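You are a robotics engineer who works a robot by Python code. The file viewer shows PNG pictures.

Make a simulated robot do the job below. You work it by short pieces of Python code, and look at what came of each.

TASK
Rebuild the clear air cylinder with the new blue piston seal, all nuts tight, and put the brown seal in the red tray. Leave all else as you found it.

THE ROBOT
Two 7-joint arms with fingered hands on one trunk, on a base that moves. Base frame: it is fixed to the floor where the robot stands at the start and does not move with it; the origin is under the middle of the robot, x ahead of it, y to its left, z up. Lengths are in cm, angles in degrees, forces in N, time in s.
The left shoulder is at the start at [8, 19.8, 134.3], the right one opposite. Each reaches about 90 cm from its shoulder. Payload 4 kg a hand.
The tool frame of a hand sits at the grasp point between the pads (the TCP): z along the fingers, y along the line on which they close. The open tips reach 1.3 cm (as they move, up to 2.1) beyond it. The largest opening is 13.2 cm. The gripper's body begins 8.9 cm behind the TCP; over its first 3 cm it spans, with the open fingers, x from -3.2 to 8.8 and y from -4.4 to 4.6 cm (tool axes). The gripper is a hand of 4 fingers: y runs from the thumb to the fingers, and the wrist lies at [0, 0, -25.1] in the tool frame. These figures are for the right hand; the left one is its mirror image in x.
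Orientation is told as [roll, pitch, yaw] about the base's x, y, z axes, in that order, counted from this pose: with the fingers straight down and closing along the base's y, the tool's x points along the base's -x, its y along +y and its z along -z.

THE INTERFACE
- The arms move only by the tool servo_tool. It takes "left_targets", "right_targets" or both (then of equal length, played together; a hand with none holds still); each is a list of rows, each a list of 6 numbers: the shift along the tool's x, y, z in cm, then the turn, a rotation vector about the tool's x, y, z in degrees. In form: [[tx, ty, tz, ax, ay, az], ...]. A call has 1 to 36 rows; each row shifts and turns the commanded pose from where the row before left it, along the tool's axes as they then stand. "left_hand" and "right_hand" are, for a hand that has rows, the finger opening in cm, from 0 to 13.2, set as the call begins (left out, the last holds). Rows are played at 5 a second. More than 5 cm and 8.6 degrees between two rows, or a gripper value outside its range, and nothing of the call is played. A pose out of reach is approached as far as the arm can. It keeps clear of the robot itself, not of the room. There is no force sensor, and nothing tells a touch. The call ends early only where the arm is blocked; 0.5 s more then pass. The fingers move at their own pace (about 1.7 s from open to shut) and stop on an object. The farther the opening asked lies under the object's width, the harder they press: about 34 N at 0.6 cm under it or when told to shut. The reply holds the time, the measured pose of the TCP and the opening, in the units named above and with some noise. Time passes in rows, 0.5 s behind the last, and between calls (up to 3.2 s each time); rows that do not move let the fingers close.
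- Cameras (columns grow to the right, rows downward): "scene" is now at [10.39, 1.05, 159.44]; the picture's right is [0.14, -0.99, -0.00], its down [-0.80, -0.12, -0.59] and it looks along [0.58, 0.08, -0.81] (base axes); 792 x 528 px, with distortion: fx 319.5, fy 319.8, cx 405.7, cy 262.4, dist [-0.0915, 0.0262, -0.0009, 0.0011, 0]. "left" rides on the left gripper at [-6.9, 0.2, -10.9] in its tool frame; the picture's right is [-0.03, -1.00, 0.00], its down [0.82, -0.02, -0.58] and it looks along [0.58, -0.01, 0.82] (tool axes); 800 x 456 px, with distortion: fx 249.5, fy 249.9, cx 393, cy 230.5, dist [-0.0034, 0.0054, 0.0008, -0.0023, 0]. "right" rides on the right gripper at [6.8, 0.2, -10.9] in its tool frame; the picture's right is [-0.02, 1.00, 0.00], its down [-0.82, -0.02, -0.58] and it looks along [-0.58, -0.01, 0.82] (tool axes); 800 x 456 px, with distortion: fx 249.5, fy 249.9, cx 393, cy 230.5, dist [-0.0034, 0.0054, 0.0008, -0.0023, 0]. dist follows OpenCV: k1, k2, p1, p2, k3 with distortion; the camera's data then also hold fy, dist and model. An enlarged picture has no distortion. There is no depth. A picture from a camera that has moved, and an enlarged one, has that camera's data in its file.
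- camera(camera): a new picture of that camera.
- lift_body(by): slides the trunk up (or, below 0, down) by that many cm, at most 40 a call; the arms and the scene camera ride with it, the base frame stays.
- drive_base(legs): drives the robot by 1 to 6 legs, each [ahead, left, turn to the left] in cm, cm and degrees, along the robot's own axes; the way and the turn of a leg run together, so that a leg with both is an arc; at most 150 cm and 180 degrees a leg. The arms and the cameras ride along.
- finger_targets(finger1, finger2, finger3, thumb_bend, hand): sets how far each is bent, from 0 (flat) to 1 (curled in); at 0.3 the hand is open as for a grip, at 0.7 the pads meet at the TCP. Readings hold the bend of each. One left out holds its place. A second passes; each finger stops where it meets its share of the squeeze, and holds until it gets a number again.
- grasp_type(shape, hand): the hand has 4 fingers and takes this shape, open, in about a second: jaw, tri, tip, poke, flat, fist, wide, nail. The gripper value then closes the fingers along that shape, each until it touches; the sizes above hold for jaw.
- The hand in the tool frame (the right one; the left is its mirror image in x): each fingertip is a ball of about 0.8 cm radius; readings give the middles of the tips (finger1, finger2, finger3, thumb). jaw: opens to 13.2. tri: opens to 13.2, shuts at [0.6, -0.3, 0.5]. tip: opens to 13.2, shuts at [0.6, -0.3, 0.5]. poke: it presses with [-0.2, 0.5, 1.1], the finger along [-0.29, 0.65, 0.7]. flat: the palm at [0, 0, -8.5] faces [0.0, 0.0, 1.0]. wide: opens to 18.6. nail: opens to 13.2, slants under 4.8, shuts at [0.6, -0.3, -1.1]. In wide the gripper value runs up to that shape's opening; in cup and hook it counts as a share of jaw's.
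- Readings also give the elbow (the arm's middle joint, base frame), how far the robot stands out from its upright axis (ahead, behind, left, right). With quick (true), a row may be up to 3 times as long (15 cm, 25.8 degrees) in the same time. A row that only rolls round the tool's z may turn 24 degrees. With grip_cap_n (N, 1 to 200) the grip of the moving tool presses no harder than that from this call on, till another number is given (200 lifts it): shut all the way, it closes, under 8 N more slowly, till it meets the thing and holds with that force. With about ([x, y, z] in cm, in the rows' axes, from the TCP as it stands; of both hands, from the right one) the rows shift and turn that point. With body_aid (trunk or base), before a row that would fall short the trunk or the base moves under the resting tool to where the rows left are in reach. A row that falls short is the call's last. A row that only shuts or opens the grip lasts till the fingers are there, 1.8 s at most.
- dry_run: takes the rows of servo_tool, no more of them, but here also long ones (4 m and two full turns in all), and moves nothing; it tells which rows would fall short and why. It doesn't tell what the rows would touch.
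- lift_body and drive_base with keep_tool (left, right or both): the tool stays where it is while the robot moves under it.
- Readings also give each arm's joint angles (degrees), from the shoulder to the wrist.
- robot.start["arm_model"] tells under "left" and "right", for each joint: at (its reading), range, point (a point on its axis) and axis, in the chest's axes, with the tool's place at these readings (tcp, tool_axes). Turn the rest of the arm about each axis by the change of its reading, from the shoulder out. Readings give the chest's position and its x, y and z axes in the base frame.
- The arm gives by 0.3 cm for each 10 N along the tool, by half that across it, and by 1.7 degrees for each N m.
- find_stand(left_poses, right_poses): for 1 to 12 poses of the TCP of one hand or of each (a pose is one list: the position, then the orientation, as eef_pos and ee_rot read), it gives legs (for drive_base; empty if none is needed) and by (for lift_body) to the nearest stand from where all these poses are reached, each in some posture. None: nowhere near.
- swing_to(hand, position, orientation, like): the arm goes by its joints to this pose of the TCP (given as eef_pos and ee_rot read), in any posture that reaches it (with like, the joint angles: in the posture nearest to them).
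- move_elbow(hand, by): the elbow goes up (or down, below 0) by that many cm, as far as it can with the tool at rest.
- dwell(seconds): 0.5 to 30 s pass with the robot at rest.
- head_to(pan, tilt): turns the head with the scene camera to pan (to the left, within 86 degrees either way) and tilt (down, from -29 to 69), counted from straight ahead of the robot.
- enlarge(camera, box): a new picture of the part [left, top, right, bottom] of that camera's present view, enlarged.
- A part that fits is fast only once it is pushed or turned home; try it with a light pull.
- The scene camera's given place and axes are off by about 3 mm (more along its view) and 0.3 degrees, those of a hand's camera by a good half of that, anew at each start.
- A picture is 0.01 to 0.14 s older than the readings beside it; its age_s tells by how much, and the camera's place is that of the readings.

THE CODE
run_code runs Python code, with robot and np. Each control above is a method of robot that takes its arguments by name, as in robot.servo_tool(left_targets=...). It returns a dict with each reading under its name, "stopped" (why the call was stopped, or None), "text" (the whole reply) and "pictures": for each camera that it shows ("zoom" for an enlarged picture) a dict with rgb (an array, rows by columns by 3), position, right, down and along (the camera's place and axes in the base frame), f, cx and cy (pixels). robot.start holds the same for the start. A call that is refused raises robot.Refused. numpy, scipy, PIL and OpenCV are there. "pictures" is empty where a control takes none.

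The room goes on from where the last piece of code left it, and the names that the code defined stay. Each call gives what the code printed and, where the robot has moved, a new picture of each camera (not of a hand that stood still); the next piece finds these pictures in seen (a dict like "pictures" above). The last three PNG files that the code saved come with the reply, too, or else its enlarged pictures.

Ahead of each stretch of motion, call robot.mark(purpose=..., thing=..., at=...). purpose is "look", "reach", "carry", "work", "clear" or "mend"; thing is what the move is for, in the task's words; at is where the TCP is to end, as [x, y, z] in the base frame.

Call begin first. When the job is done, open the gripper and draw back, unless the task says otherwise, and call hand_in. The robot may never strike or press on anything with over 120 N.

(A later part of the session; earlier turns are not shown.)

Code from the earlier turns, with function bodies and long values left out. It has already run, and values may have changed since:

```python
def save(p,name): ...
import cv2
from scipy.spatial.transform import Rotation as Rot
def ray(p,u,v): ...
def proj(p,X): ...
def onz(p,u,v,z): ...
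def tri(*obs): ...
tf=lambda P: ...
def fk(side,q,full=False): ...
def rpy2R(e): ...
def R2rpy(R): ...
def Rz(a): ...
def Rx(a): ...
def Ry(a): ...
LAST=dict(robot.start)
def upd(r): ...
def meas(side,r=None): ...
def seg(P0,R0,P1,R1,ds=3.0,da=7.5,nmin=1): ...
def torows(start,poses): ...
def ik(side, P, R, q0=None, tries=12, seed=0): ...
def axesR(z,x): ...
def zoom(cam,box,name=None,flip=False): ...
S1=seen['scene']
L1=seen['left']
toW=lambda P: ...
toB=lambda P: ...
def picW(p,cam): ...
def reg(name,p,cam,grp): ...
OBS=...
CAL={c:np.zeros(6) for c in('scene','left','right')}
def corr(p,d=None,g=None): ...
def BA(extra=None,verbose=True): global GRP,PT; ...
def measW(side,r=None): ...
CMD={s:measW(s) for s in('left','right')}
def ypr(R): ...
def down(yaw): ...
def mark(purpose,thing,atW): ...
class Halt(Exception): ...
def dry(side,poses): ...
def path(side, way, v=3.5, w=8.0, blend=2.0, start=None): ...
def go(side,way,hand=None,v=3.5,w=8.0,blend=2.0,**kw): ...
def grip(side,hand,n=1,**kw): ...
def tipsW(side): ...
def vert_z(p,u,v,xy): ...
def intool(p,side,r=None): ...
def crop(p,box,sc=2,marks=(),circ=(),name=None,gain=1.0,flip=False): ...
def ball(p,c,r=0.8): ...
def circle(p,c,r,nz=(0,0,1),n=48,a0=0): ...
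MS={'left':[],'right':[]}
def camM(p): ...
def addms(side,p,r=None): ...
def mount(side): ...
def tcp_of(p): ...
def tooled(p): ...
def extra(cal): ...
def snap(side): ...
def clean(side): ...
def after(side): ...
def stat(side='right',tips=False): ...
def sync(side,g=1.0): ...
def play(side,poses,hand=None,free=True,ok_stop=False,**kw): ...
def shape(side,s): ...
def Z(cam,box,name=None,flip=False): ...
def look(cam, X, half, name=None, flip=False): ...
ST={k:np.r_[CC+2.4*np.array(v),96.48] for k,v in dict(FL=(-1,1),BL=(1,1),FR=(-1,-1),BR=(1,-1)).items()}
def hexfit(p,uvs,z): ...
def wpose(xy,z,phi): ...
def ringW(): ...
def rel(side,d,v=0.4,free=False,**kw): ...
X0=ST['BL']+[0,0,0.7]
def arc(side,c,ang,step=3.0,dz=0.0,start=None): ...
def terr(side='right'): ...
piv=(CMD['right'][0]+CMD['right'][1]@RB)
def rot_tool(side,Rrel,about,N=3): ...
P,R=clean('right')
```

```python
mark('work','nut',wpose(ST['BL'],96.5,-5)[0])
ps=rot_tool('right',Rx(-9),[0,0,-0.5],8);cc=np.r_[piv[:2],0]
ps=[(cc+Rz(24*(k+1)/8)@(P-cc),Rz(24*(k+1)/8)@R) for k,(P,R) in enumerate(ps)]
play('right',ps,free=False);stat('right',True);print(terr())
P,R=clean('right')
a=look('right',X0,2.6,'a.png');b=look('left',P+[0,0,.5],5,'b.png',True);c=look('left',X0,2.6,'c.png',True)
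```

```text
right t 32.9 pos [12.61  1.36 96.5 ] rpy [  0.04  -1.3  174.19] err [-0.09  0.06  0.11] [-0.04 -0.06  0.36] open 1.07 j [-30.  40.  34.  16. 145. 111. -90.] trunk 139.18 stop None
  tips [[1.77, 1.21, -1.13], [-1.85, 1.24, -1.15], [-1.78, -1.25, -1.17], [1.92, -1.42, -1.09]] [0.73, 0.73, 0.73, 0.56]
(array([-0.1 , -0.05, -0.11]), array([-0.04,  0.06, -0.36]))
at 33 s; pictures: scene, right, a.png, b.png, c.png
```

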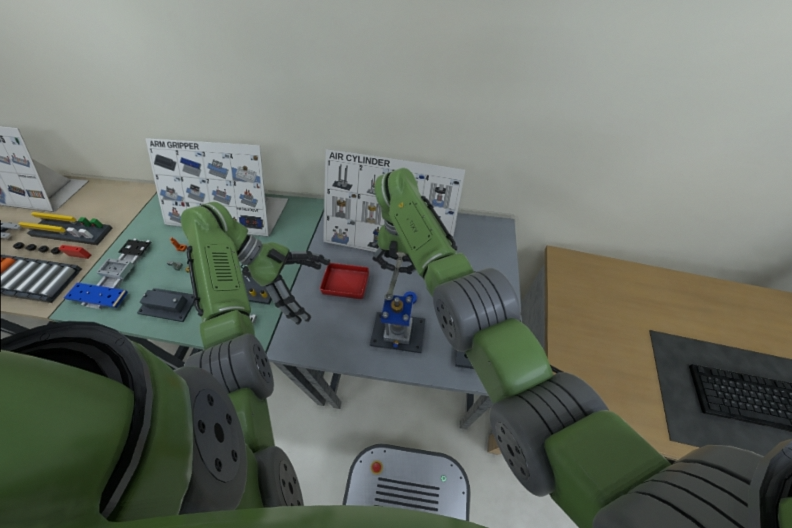

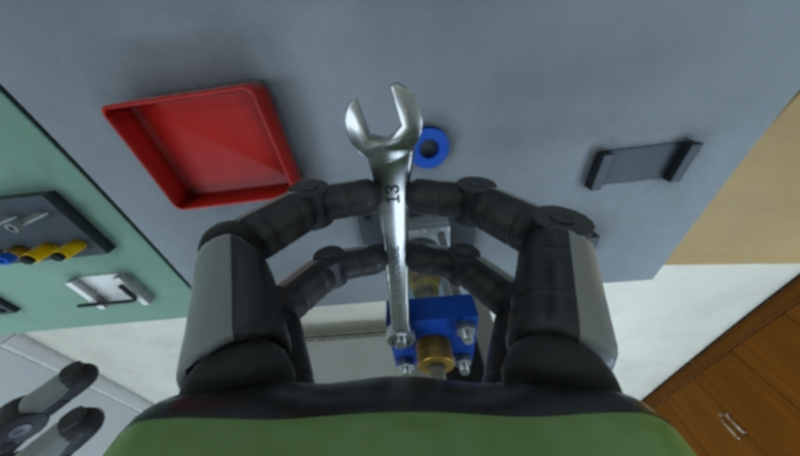

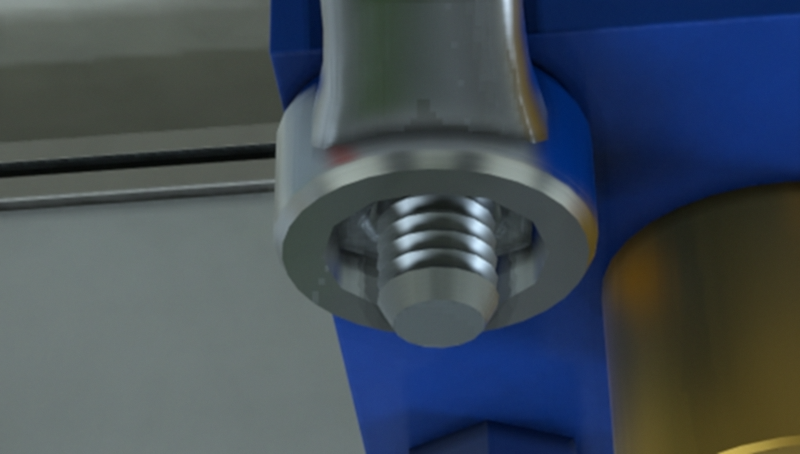

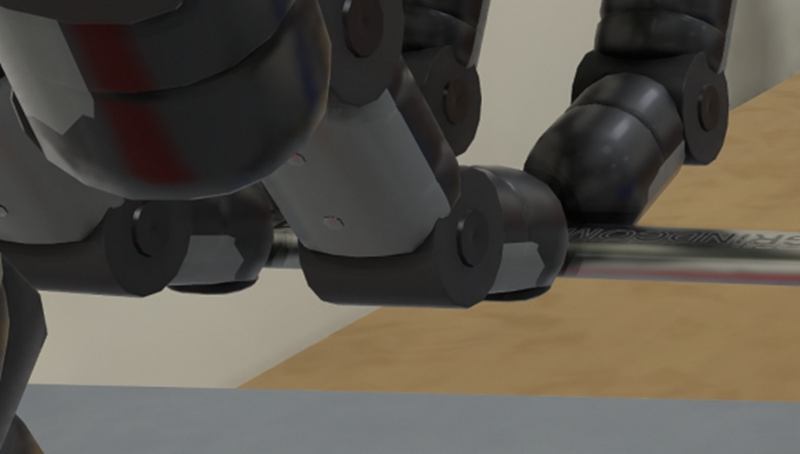

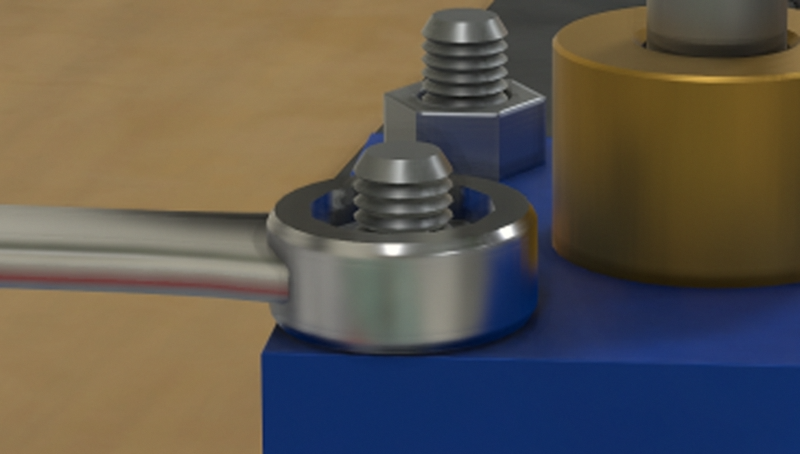

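```python
mark('carry','wrench',wpose(ST['BR'],96.5,-120)[0])
ps=arc('right',piv,-2,2);P,R=ps[-1]
ps+=[(P+[0,0,z],R) for z in(0.3,0.8,1.5,2.2,2.6)]
play('right',ps,free=True);stat('right',True)
X1=ringW();print(X1)
a=look('right',X1,2.6,'a.png');b=look('left',X1-[0,0,1.2],4,'b.png');c=look('scene',X1-[0,0,1],3,'c.png')
for p in(a,b,c): print(proj(p,X1))
```

```text
right t 34.5 pos [12.57  0.93 99.05] rpy [  0.07  -1.44 171.94] err [-0.04 -0.01  0.03] [-0.02  0.04  0.06] open 0.4 j [-30.  39.  39.  16. 142. 116. -91.] trunk 139.18 stop None
  tips [[1.78, 0.49, -1.45], [-1.81, 0.61, -1.33], [-1.82, -0.59, -1.28], [1.82, -0.89, -1.21]] [0.77, 0.76, 0.76, 0.89]
[  2.46   2.29 100.11]
[401.8  228.05]
[404.41 339.3 ]
[391.44 226.11]
at 34 s; pictures: scene, right, a.png, b.png, c.png
```

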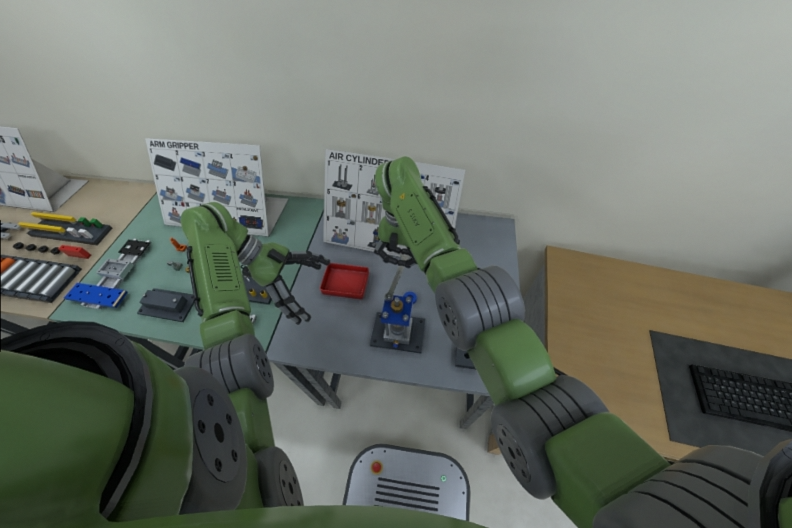

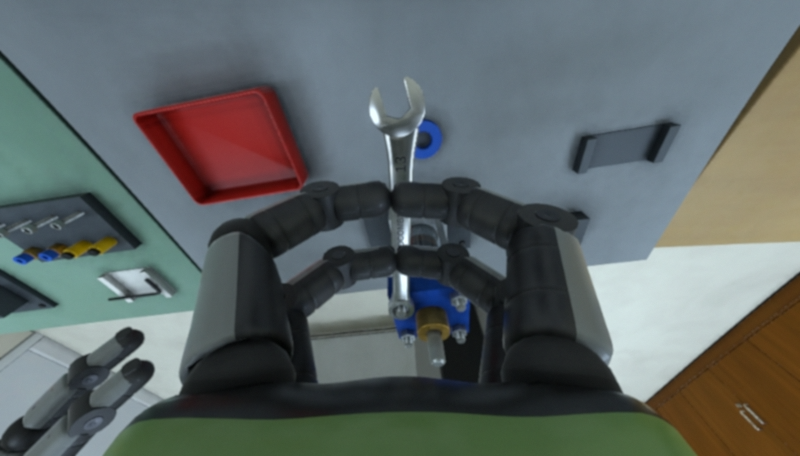

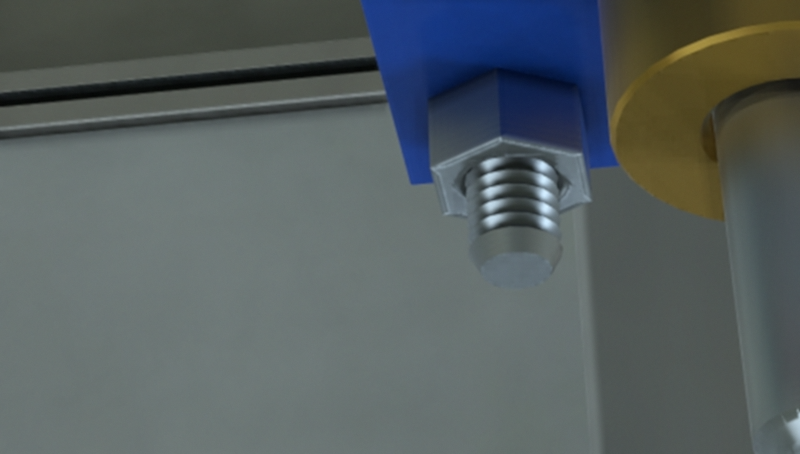

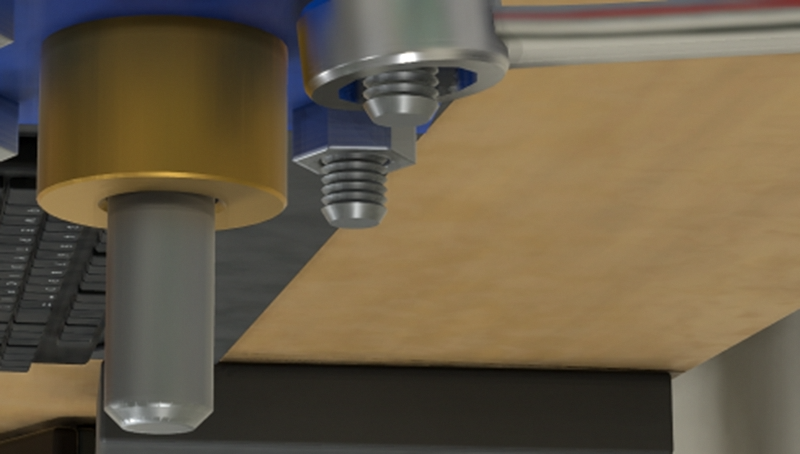

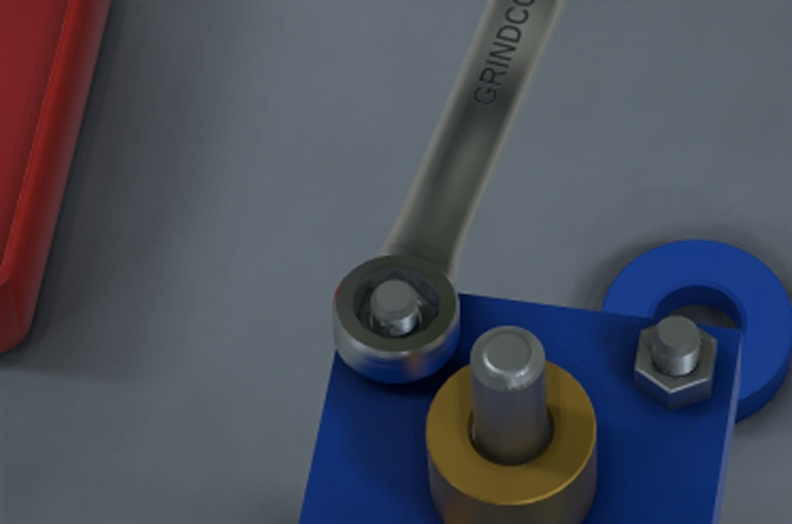

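```python
Xh=np.array([13,1.,95.7])
a=look('right',Xh+[2,0,0],6,'a.png');b=look('left',Xh-[2,0,0],9,'b.png');c=look('right',ST['BL']+[1,0,.8],3,'c.png')
```

```text
at 34 s; pictures: a.png, b.png, c.png
```

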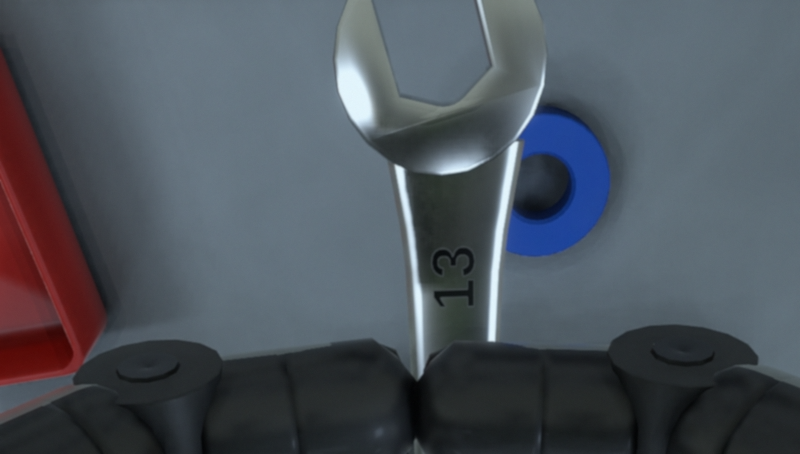

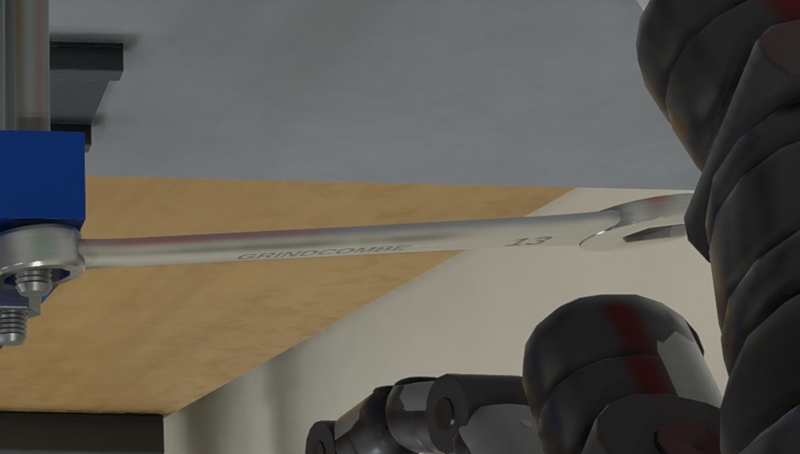

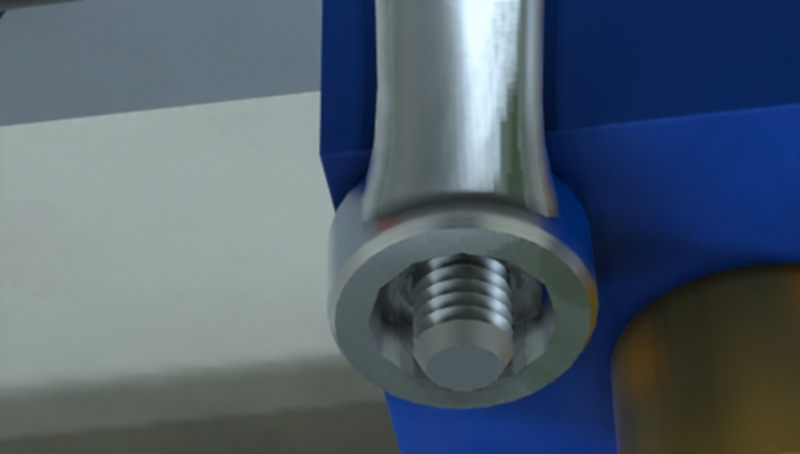

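```python
X13,e=tri((a,453,277),(b,529,241));Xr,e2=tri((c,463,318),(b,31,270));print(X13,e,Xr,e2)
dv=X13-Xr;print(np.linalg.norm(dv),np.degrees(np.arctan2(dv[1],dv[0])),np.degrees(np.arcsin((dv[2]+0.31)/np.linalg.norm(dv))))
print(CMD['right'][0])
```

```text
[14.21  0.33 95.76] [0.09, 0.09] [ 2.36  2.04 97.26] [0.09, 0.09]
12.060695882422252 -8.193262617703157 -5.686032005531
[12.61  0.94 99.02]
at 34 s; pictures: none, as the robot has not moved
```

```python
reg('r3a',zoom('right',[375,270,485,375],'c.png'),'right','r3')
reg('r3b',zoom('right',[540,100,700,250],'b.png'),'right','r3')
Rh=down(171.8)@Ry(-5.7);print(Rh[:,0])
Hc=X13-1.85*Rh[:,0]+0.22*Rh[:,2];print(Hc)
mark('mend','wrench',Hc)
shape('right','jaw')
go('right',[(Hc-2.2*Rh[:,2],Rh)],hand=2.8,v=0.3,w=1.0,blend=0);stat('right',True)
look('right',clean('right')[0],6,'a.png');
```

```text
[ 0.98 -0.14 -0.1 ]
[12.37  0.6  95.72]
right t 37.0 pos [12.63  0.77 97.88] rpy [  0.12  -5.69 171.94] err [ 0.02  0.1  -0.01] [-0.06  0.01  0.08] open 5.34 j [-28.  46.  31.  13. 145. 115. -92.] trunk 139.13 stop None
  tips [[1.77, 2.95, 0.59], [-1.81, 3.11, 0.51], [-1.88, -3.01, 0.61], [1.83, -4.06, 0.67]] [0.57, 0.56, 0.56, 0.51]
at 37 s; pictures: scene, right, c.png, b.png, a.png
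```

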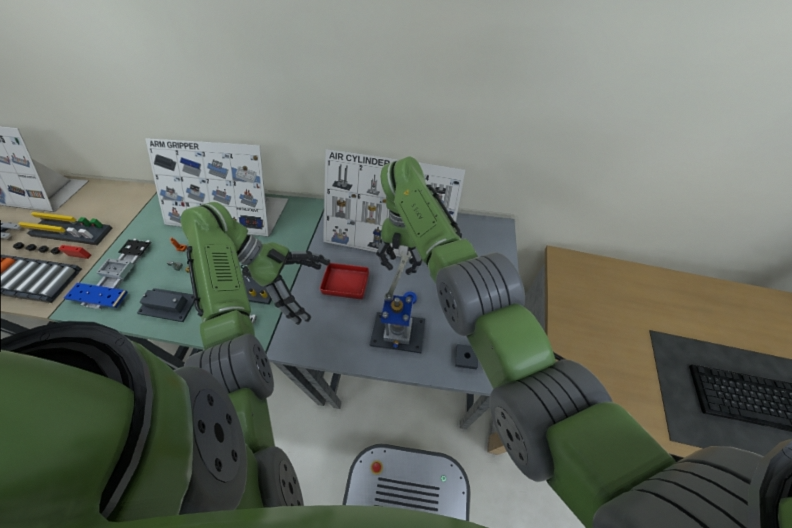

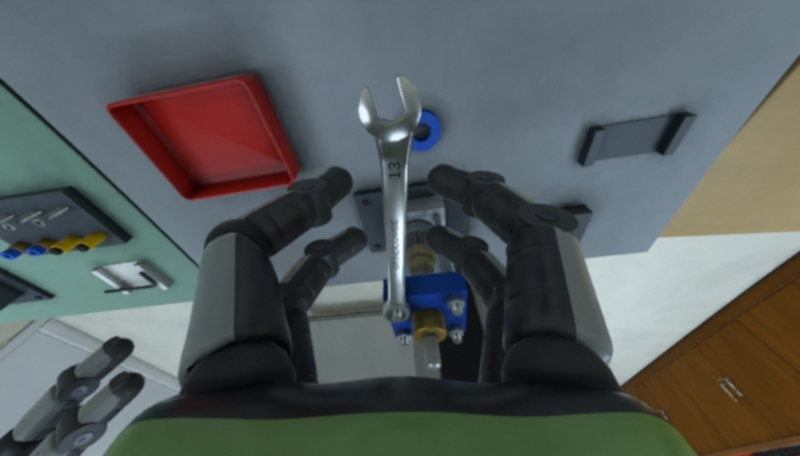

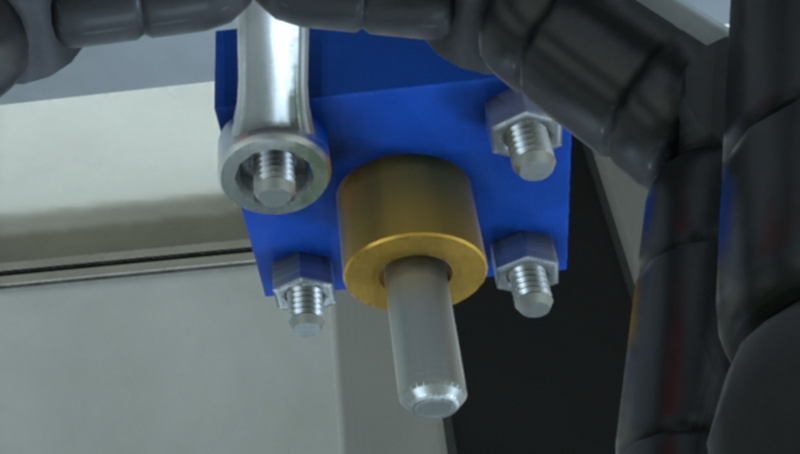

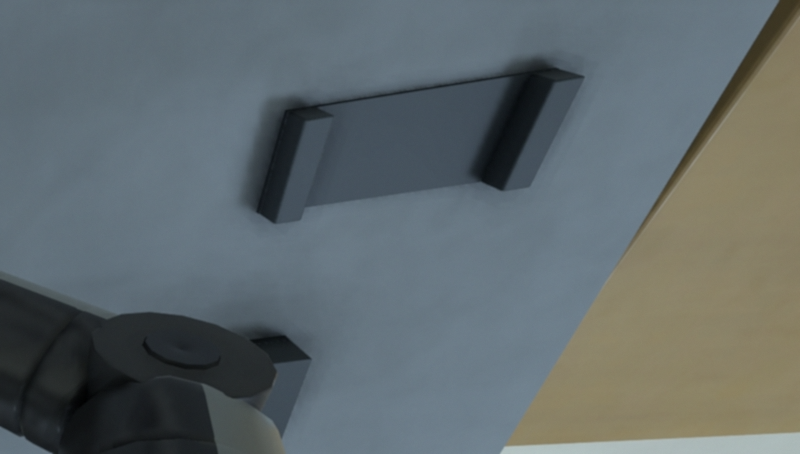

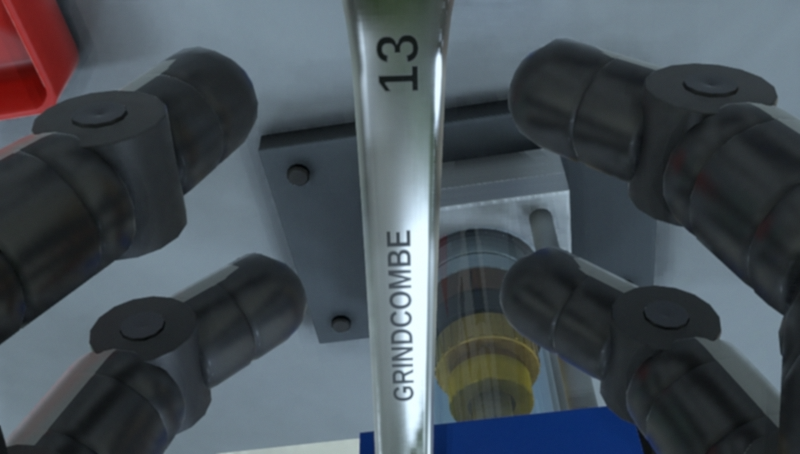

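```python
a=look('right',Xh+[2,0,0],6);b=look('left',Xh-[2,0,0],9,'b.png');print(proj(a,X13),proj(b,X13))
go('right',[(Hc-0.5*Rh[:,2],Rh)],v=0.5,blend=1);stat('right',True)
a=look('right',clean('right')[0],6,'a.png');c=look('left',Xh-[1,0,0],6,'c.png');print(tipsW('right'))
tw=clean('right')[0]+np.array(LAST['right_fingertips'])@clean('right')[1].T;print(proj(c,tw),proj(c,X13),proj(a,X13))
```

```text
[449.06 269.64] [525.61 242.43]
right t 38.8 pos [12.44  0.6  96.21] rpy [  0.12  -5.74 171.86] err [ 0.01  0.   -0.01] [-0.06  0.03  0.04] open 2.83 j [-28.  46.  28.  14. 146. 113. -90.] trunk 139.13 stop None
  tips [[1.72, 2.24, 0.51], [-1.81, 2.26, 0.49], [-1.86, -2.2, 0.56], [1.79, -2.2, 0.52]] [0.62, 0.61, 0.61, 0.61]
[[13.59 -1.69 95.54]
 [10.11 -1.22 95.91]
 [10.68  3.21 95.83]
 [14.28  2.69 95.51]]
[[435.89 275.63]
 [239.07 284.43]
 [376.55 194.69]
 [604.75 190.48]] [522.45 250.36] [395.33 109.62]
at 39 s; pictures: scene, right, b.png, a.png, c.png
```

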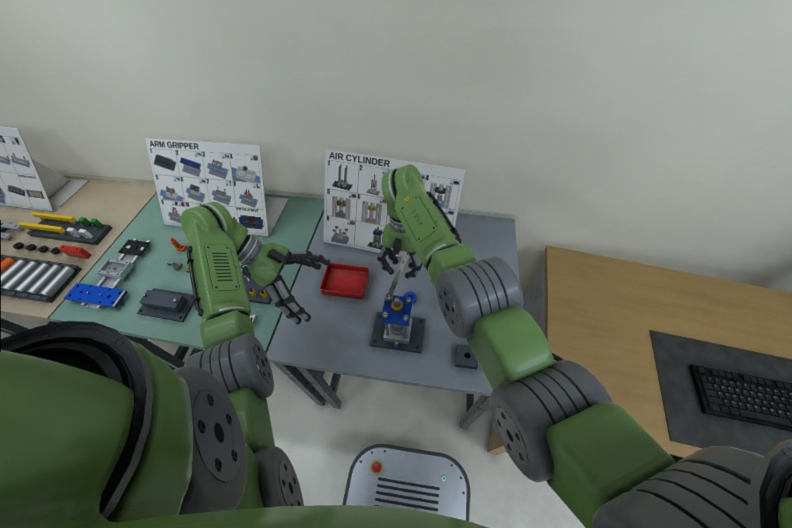

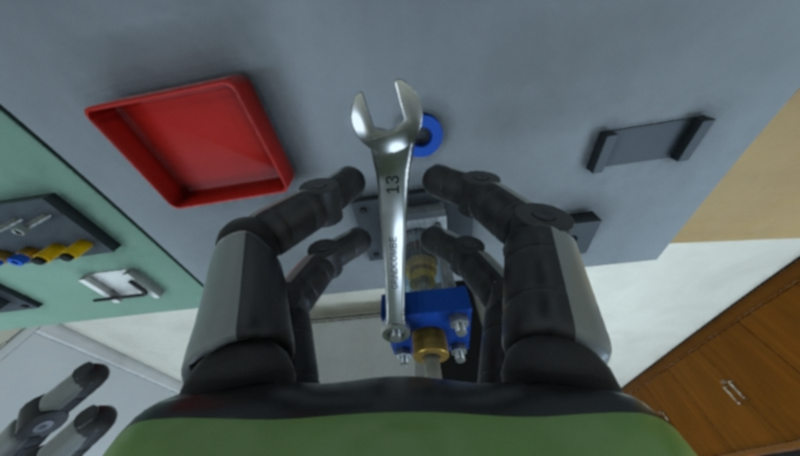

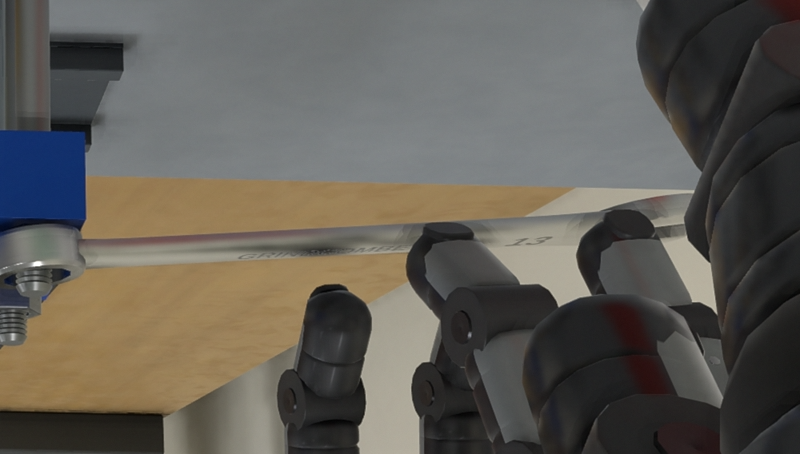

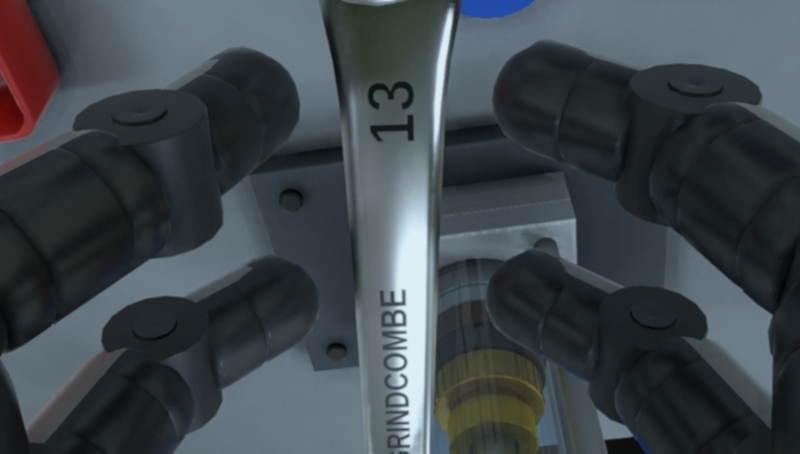

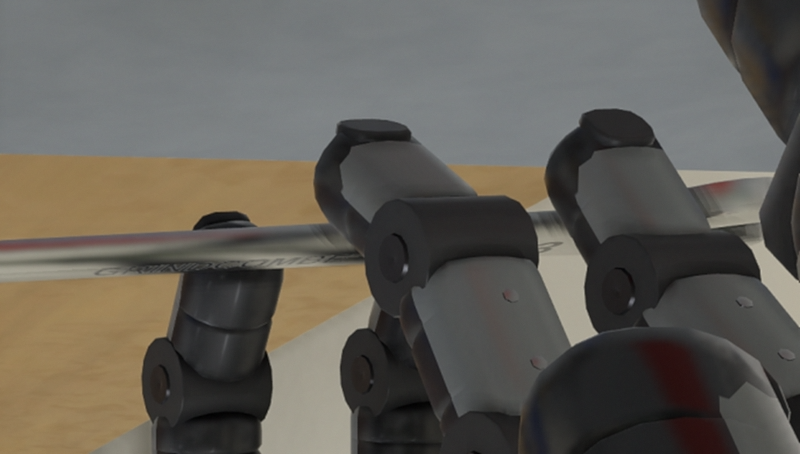

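```python
P,R=CMD['right'];play('right',[(P-0.2*R[:,2],R)],free=False)
grip('right',0,grip_cap_n=6);stat('right',True)
grip('right',0,n=3,grip_cap_n=200);stat('right',True)
a=look('right',clean('right')[0],6,'a.png');c=look('left',Xh-[1,0,0],6,'c.png');b=look('left',X0,2.6,'b.png',True)
OBS['BL'].append(('r3a',274,197));OBS['BR'].append(('r3a',536,170));OBS['FL'].append(('r3a',307,328));OBS['FR'].append(('r3a',535,308));OBS['rod'].append(('r3a',436,407))
OBS['crBL'].append(('r3b',306,122));OBS['crFL'].append(('r3b',274,223));OBS['crFL2'].append(('r3b',302,219));OBS['blkBR'].append(('r3b',311,359))
BA(extra);print(GRP,extra(CAL)*2.5)
```

```text
right t 40.5 pos [12.36  0.65 96.4 ] rpy [  0.12  -5.71 171.84] err [-0.09  0.06 -0.01] [-0.06  0.    0.02] open 1.1 j [-28.  45.  29.  14. 146. 113. -91.] trunk 139.13 stop None
  tips [[1.71, 1.37, 0.49], [-1.82, 1.31, 0.56], [-1.82, -1.27, 0.57], [1.84, -1.41, 0.51]] [0.67, 0.67, 0.67, 0.67]
right t 41.9 pos [12.36  0.63 96.45] rpy [  0.13  -5.68 171.84] err [-0.08  0.04  0.03] [-0.07 -0.03  0.01] open 1.1 j [-28.  45.  29.  14. 146. 113. -91.] trunk 139.13 stop None
  tips [[1.81, 1.28, 0.4], [-1.82, 1.1, 0.43], [-1.81, -1.06, 0.39], [1.82, -1.11, 0.45]] [0.68, 0.69, 0.69, 0.67]
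{'scene': array([ 0.34, -0.13, -0.39,  0.07, -0.  , -0.02]), 'left': array([-0.07, -0.02,  0.12, -0.02, -0.06, -0.  ]), 'right': array([-0.12, -0.08, -0.14,  0.05,  0.09,  0.03])} rms 0.6574001910983345
FL [-2.35  2.15 97.8 ] [0.3, 0.7, 1.3, 0.5, 1.3]
BL [ 2.42  2.13 97.82] [0.6, 0.8, 0.7, 0.6]
FR [-2.34 -2.66 97.79] [0.1, 1.0, 0.5, 0.6]
BR [ 2.43 -2.67 97.81] [0.7, 0.9, 0.3, 0.4]
rod [  0.04  -0.28 100.71] [3.3, 1.0, 1.8, 1.2]
capFL [-3.32  3.06 96.52] [0.7, 1.1, 1.5, 2.7]
capBL [ 3.41  3.13 96.51] [0.6, 1.2]
capFLb [-3.3   3.14 94.54] [0.6, 0.8, 0.8]
bush [ 0.03 -0.28 98.2 ] [0.9, 1.7]
baseFL [-3.29  3.09 85.5 ] [0.6, 3.8, 0.6, 1.2]
plateFR [-4.9  -7.26 82.84] [0.6, 0.6, 1.5, 1.7]
plateBR [ 5.01 -7.21 82.85] [0.9, 0.9, 1.2, 0.8, 2.4]
boltFR [-3.75 -6.05 83.04] [3.5, 0.1, 1.0, 0.0, 0.9, 0.5]
boltFL [-3.75  5.54 83.04] [0.2, 0.2]
boltBR [ 3.83 -6.07 83.05] [0.5, 0.6, 0.3, 0.3, 0.4]
seal [11.2  -2.02 82.8 ] [0.4, 0.8, 1.0]
ring [15.21 -7.39 82.71] [1.5, 1.2, 1.2, 1.5, 1.2, 1.1]
tipfar [ 16.16 -23.22  82.37] [1.9, 1.1, 1.9, 0.3]
tipnear [ 14.7  -23.61  82.33] [1.2, 0.8, 0.2, 0.8]
throat [ 15.16 -21.78  82.27] [0.2, 0.2]
w13 [ 15.01 -19.3   82.41] [0.3, 0.1, 0.2, 0.3]
hole [ -4.48 -19.24  83.71] [0.3, 0.3, 0.5, 0.2]
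blkBR [ -1.71 -21.99  83.72] [1.6, 0.7, 0.9, 0.8, 1.5]
blkFR [ -7.27 -21.98  83.74] [0.3, 0.9, 2.2]
blkFL [ -7.24 -16.41  83.68] [0.9, 0.3, 2.4, 1.4]
blkFRb [ -7.41 -21.94  82.45] [0.7, 0.5, 0.3]
blkBL [ -1.69 -16.46  83.71] [1.6, 0.2, 0.9]
crBL [  8.44 -19.28  83.02] [0.3, 0.9, 0.9, 1.3]
crFL [  4.54 -19.27  82.96] [0.4, 0.4, 0.9, 0.4]
crFL2 [  4.57 -20.24  82.99] [0.5, 0.5, 1.4, 0.6]
{'l1': array([-0.01, -0.  , -0.  , -0.  ,  0.  , -0.01]), 'r0': array([ 0.02, -0.02,  0.02,  0.  , -0.03, -0.02]), 'r1': array([ 0.  ,  0.04, -0.1 ,  0.03,  0.02,  0.02]), 'r2': array([-0.06, -0.34,  0.05, -0.01,  0.02,  0.01]), 'r3': array([ 0.03,  0.07, -0.01,  0.02, -0.01, -0.  ]), 's0': array([ 0.  , -0.  ,  0.01,  0.  ,  0.  , -0.03]), 's1': array([ 0.  , -0.  , -0.01, -0.  , -0.  ,  0.03]), 's2': array([-0., -0.,  0.,  0., -0.,  0.])} [-0.7   2.51 -0.57 -1.15 -1.24 -1.75  2.06  3.09]
at 42 s; pictures: scene, right, a.png, c.png, b.png
```

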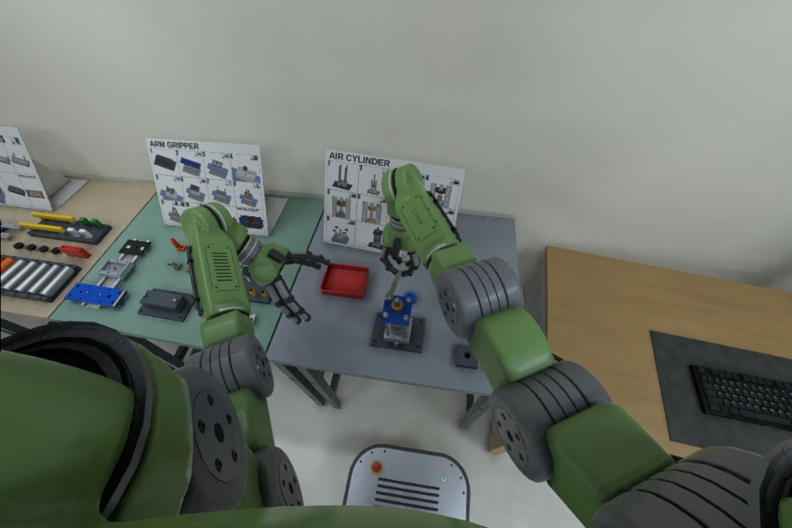

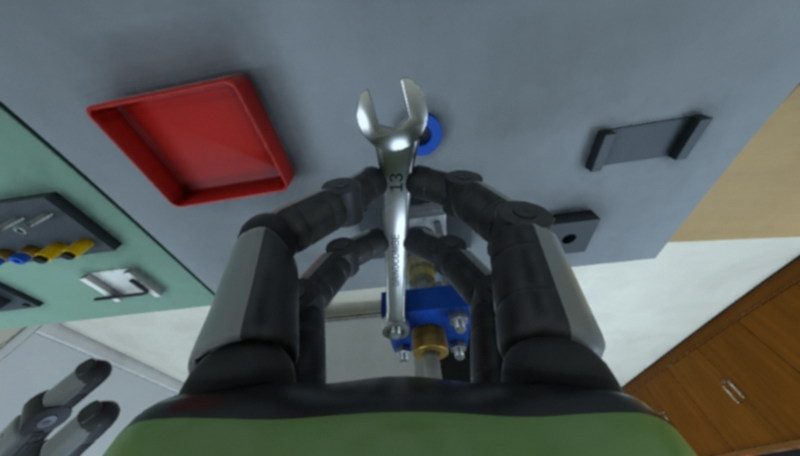

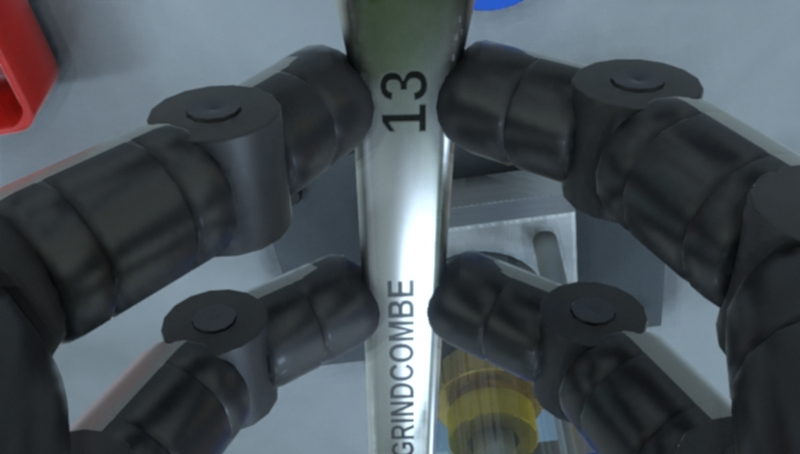

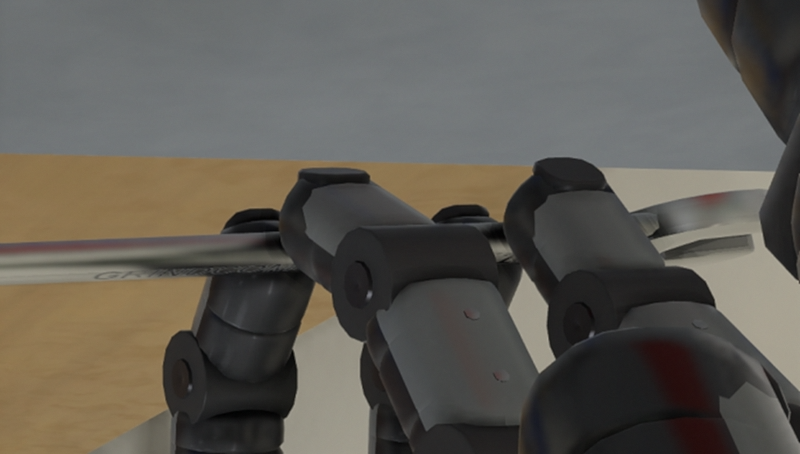

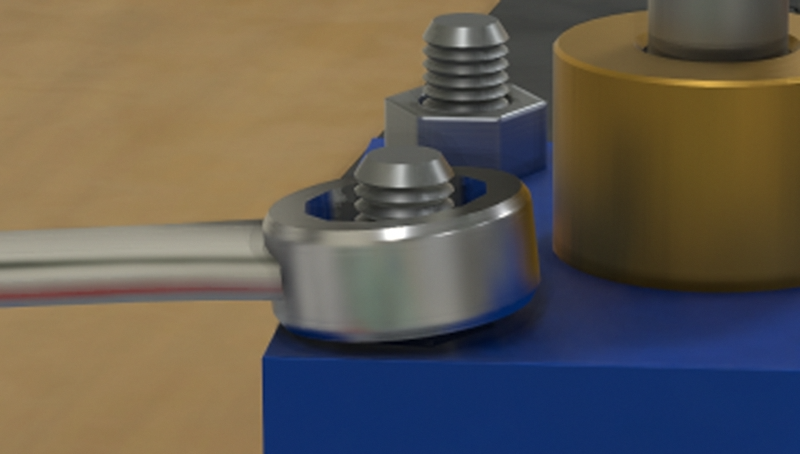

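```python
CC=np.array([0.04,-0.26]);ST={k:np.r_[CC+2.39*np.array(v),96.52] for k,v in dict(FL=(-1,1),BL=(1,1),FR=(-1,-1),BR=(1,-1)).items()}
X0=ST['BL']+[0,0,0.7]
P,R=clean('right');rc=R.T@(ST['BL']+[0,0,0.5]-P);print(rc)
ps=rot_tool('right',Ry(5.5),rc,4);P,R=ps[-1]
ps+=[(P+[0,0,z],R) for z in(0.1,0.25,0.45)]
play('right',ps,free=False);stat('right',True)
b=look('left',X0,2.6,'b.png',True);c=look('left',np.array([9,1,97.]),9,'c.png',True)
```

```text
[-10.05  -0.07   0.42]
right t 43.6 pos [12.43  0.67 97.85] rpy [ -0.07  -0.34 171.64] err [-0.02  0.08  0.02] [ 0.14  0.1  -0.19] open 1.1 j [-30.  35.  40.  18. 142. 115. -90.] trunk 139.2 stop None
  tips [[1.81, 1.28, 0.4], [-1.82, 1.1, 0.43], [-1.81, -1.06, 0.39], [1.82, -1.11, 0.45]] [0.68, 0.69, 0.69, 0.67]
at 44 s; pictures: scene, right, b.png, c.png
```

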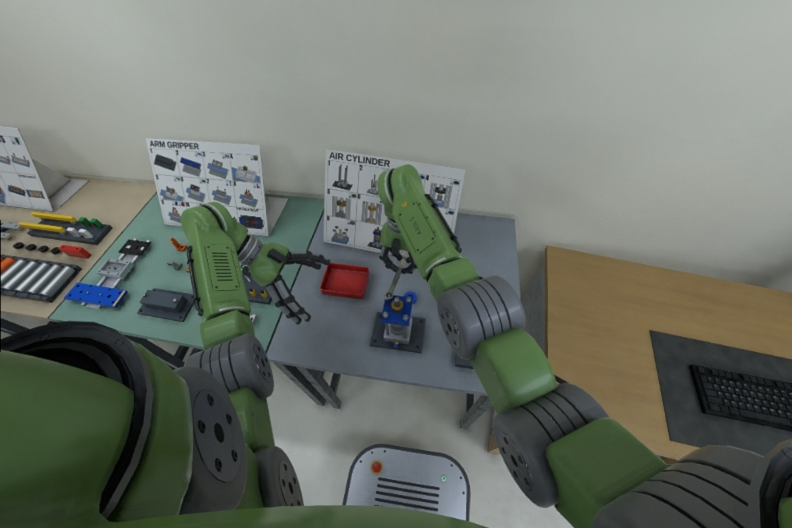

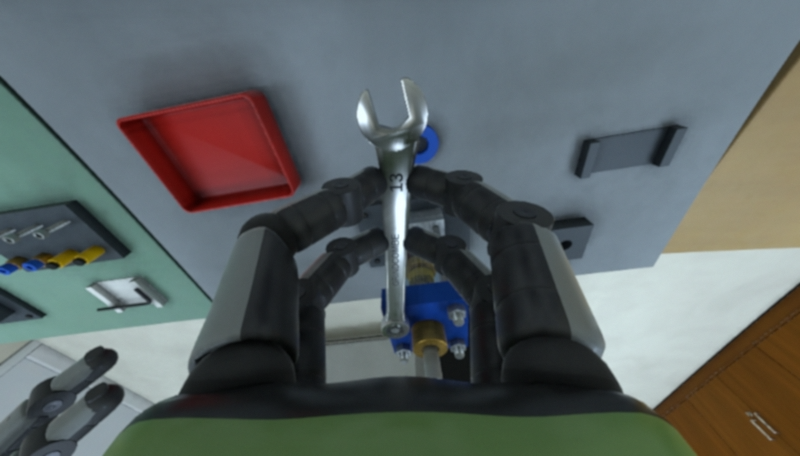

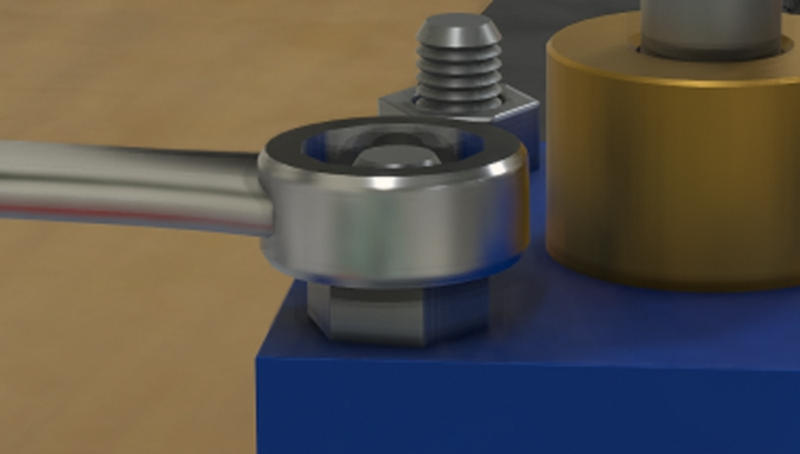

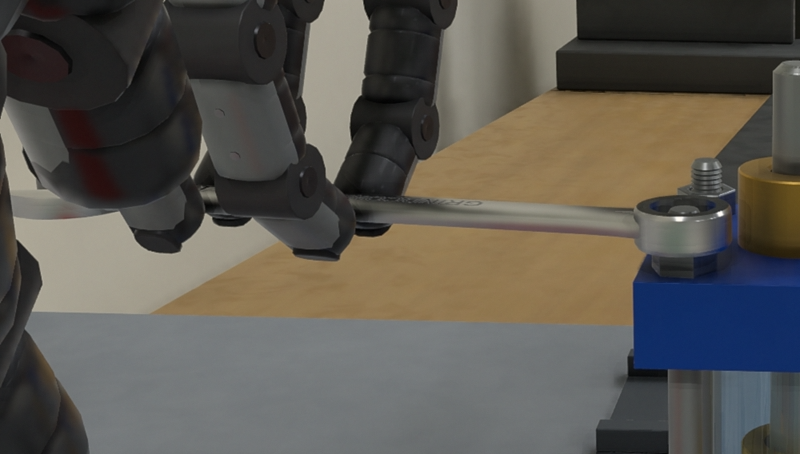

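```python
def shift(p0,p1,box):
    g=[cv2.cvtColor(p['rgb'],cv2.COLOR_RGB2GRAY)[box[1]:box[3],box[0]:box[2]].astype(np.float32) for p in(p0,p1)]
    w=cv2.createHanningWindow(g[0].shape[::-1],cv2.CV_32F);return cv2.phaseCorrelate(g[0],g[1],w)[0]
Ln=picW(robot.camera(camera='left')['pictures']['left'],'left');L1w=picW(L1,'left')
Xs=np.array([0,3,87.])
print(L1w['position'],Ln['position'],proj(Ln,Xs)-proj(L1w,Xs),shift(L1w,Ln,(350,85,450,175)))
Sn=picW(robot.camera(camera='scene')['pictures']['scene'],'scene');S1w=picW(S1,'scene')
print(S1w['position'],Sn['position'],proj(Sn,[15,20,82])-proj(S1w,[15,20,82]),shift(S1w,Sn,(315,255,375,305)))
print(np.array([m[0] for m in MS['right']]))
print(LAST['left_eef_pos'],LAST['left_joint angles'])
```

```text
[ -0.99  32.14 106.05] [ -1.05  32.07 106.  ] [ 0.33 -0.  ] (0.10969718612312818, -0.17738891858452632)
[-35.23  -6.98 164.68] [-35.16  -6.95 164.33] [-0.19 -0.6 ] (-0.12954656595478653, -0.39638170065854794)
[[  6.74   0.13 -10.81]
 [  6.91   0.13 -11.01]
 [  6.98   0.25 -10.89]
 [  6.82   0.19 -10.87]
 [  6.8    0.19 -10.87]
 [  6.92   0.08 -10.87]
 [  6.92   0.08 -10.86]
 [  6.89   0.02 -10.84]
 [  7.07   0.3  -11.04]
 [  6.89   0.25 -10.93]
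 [  6.96   0.12 -10.9 ]
 [  7.03   0.04 -11.05]
 [  6.94   0.04 -10.92]
 [  6.93   0.24 -10.84]
 [  6.77   0.04 -10.96]
 [  6.99   0.27 -10.99]
 [  6.9    0.19 -11.08]
 [  6.8    0.2  -10.86]
 [  6.87   0.27 -10.93]
 [  6.76   0.25 -10.93]
 [  6.89   0.35 -11.08]
 [  6.94   0.25 -10.96]
 [  7.05   0.32 -10.94]
 [  6.92   0.13 -10.88]
 [  6.92   0.14 -10.88]
 [  6.92   0.13 -10.88]
 [  6.99   0.2  -10.85]]
[70.75, 24.73, 102.04] [33.6, -12.5, 82.1, 29.4, 142.6, 164.5, -96.1]
at 44 s; pictures: none, as the robot has not moved
```

```python
RING=np.array([-10.05,-0.07,-0.03]);RB=RING+[0,0,0.9];TILT=0.3
def play(side,poses,hand=None,free=True,ok_stop=False,**kw):
    r=None
    for i in range(0,len(poses),36):
        ch=poses[i:i+36];a={side+'_targets':torows(CMD[side],ch)}
        if hand is not None and i==0: a[side+'_hand']=float(hand)
        r=upd(robot.servo_tool(**a,**kw));CMD[side]=(ch[-1][0].copy(),ch[-1][1].copy())
        if r['stopped']:
            after(side);print('STOPPED',r['stopped']);stat(side);sync(side)
            if not ok_stop: raise Halt(r['stopped'])
            return r
    after(side)
    if free: sync(side,0.25)
    return r
mark('carry','wrench',wpose(ST['BR'],96.5,-120)[0])
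P,R=CMD['right']
ps=[(P+[0,0,z],R) for z in(0.3,0.8)]
mid=(ST['BL']+ST['BR'])/2+[0.8,0,0]
ps+=path('right',[(P+[0,0,2.2],R),wpose(mid,99.3,-65),wpose(ST['BR'],99.0,-120),wpose(ST['BR'],98.05,-120)],v=2.5,w=7.5,blend=1.5,start=ps[-1])
play('right',ps);stat('right',True)
def three(k,dz=1.5):
    X=ST[k]+[0,0,dz];return look('right',X,2.6,'a.png'),look('left',X,2.6,'b.png'),look('scene',X,3,'c.png')
a,b,c=three('BR')
for p in(a,b,c): print(proj(p,ringW()),proj(p,ST['BR']+[0,0,1.3]))
```

```text
right t 48.6 pos [ -2.64 -11.36  98.77] rpy [ 0.08 -0.2  59.95] err [ 0.01 -0.03 -0.07] [-0.03  0.09 -0.04] open 1.14 j [-25. -21.  70.  64. 119. 149.  -6.] trunk 139.19 stop None
  tips [[1.81, 1.28, 0.4], [-1.82, 1.1, 0.43], [-1.81, -1.06, 0.39], [1.82, -1.11, 0.45]] [0.68, 0.69, 0.69, 0.67]
[394.22 333.02] [398.4  198.21]
[404.95 316.76] [402.62 205.72]
[403.98 240.79] [400.51 272.21]
at 49 s; pictures: scene, right, a.png, b.png, c.png
```

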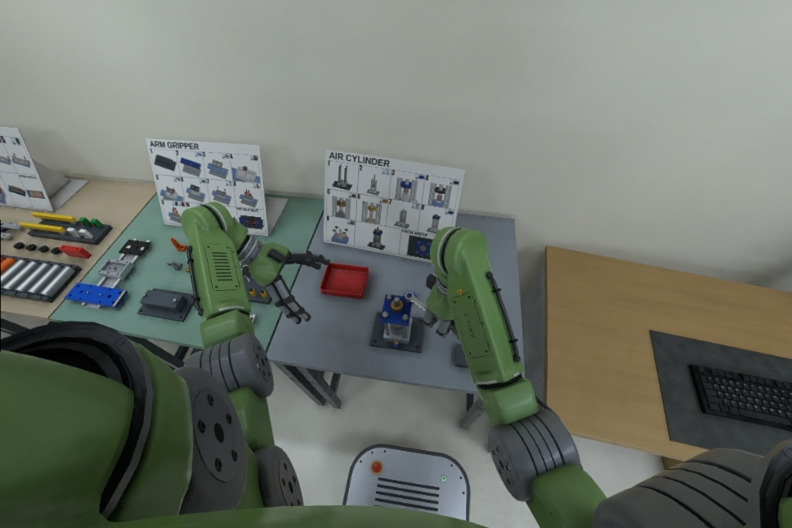

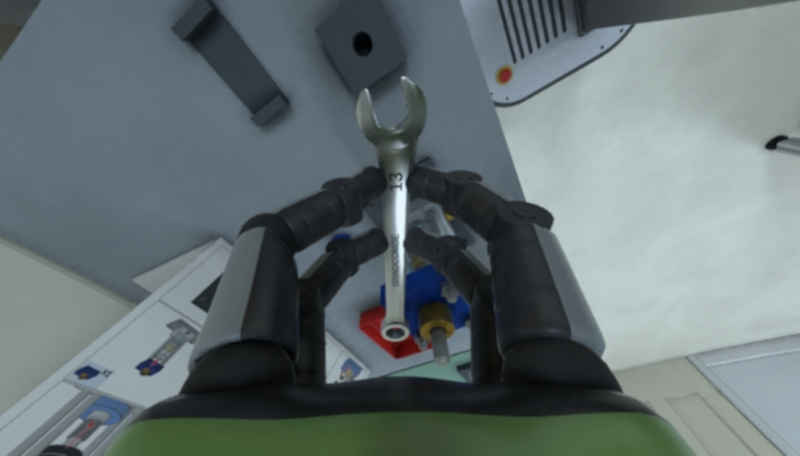

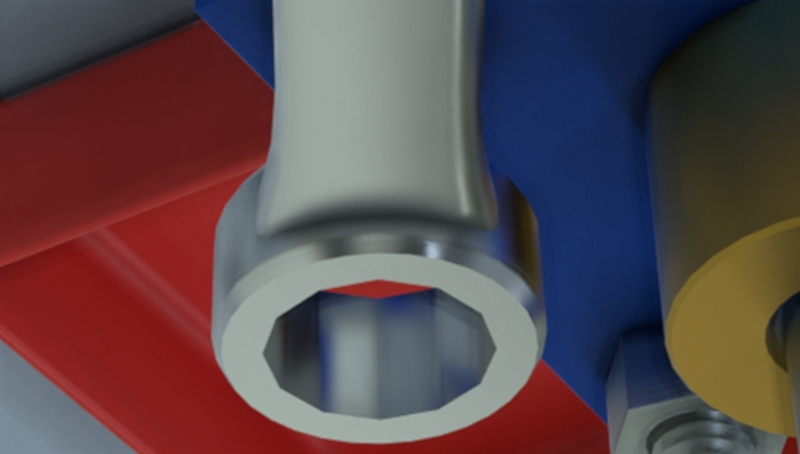

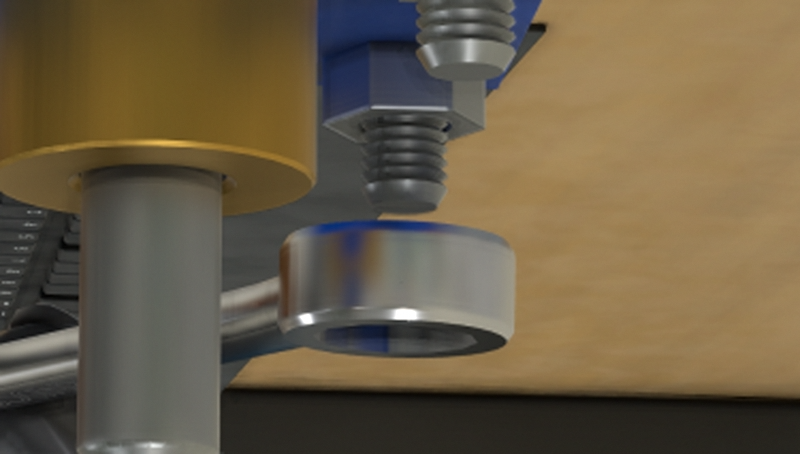

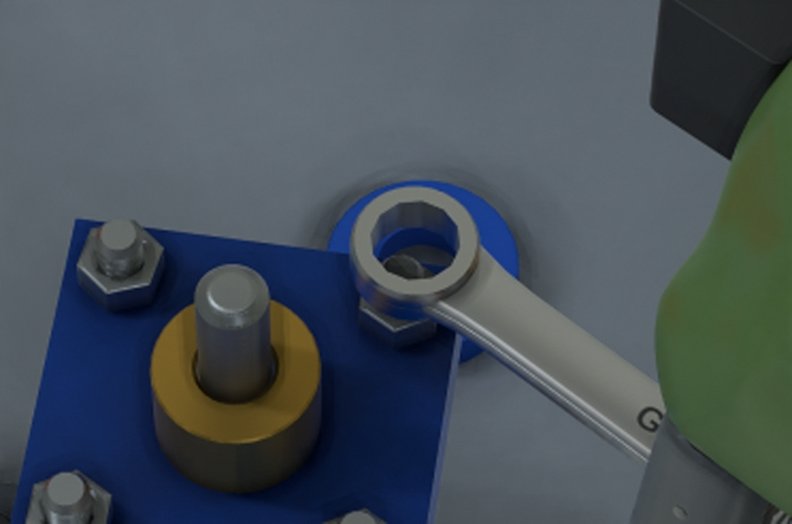

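```python
def tipof(k): return ST[k]+[0,0,1.29]
def fix(p,*marks):
    d=np.mean([np.array(uv)-proj(p,tipof(k) if isinstance(k,str) else k) for k,uv in marks],0);q=dict(p);q['cx']+=d[0];q['cy']+=d[1];return q
b2=fix(b,('BR',(404,203)));c2=fix(c,('BL',(119,237)),('FL',(67,490)))
X,e=tri((b2,398,335),(c2,414,238));print(X,e,X-ST['BR'])
P,R=CMD['right'];print(R.T@(X-P))
o,d=ray(tooled(corr(picW(zoom('right',[370,305,420,350]),'right'))) if False else a,379,349);P1,R1=clean('right');t=(X[2]-o[2])/d[2];print(R1.T@(o+t*d-P1))
```

```text
[ 2.41 -2.87 99.  ] [0.02, 0.02] [-0.02 -0.22  2.48]
[-9.86 -0.15 -0.11]
[-9.97 -0.17 -0.19]
at 49 s; pictures: none, as the robot has not moved
```

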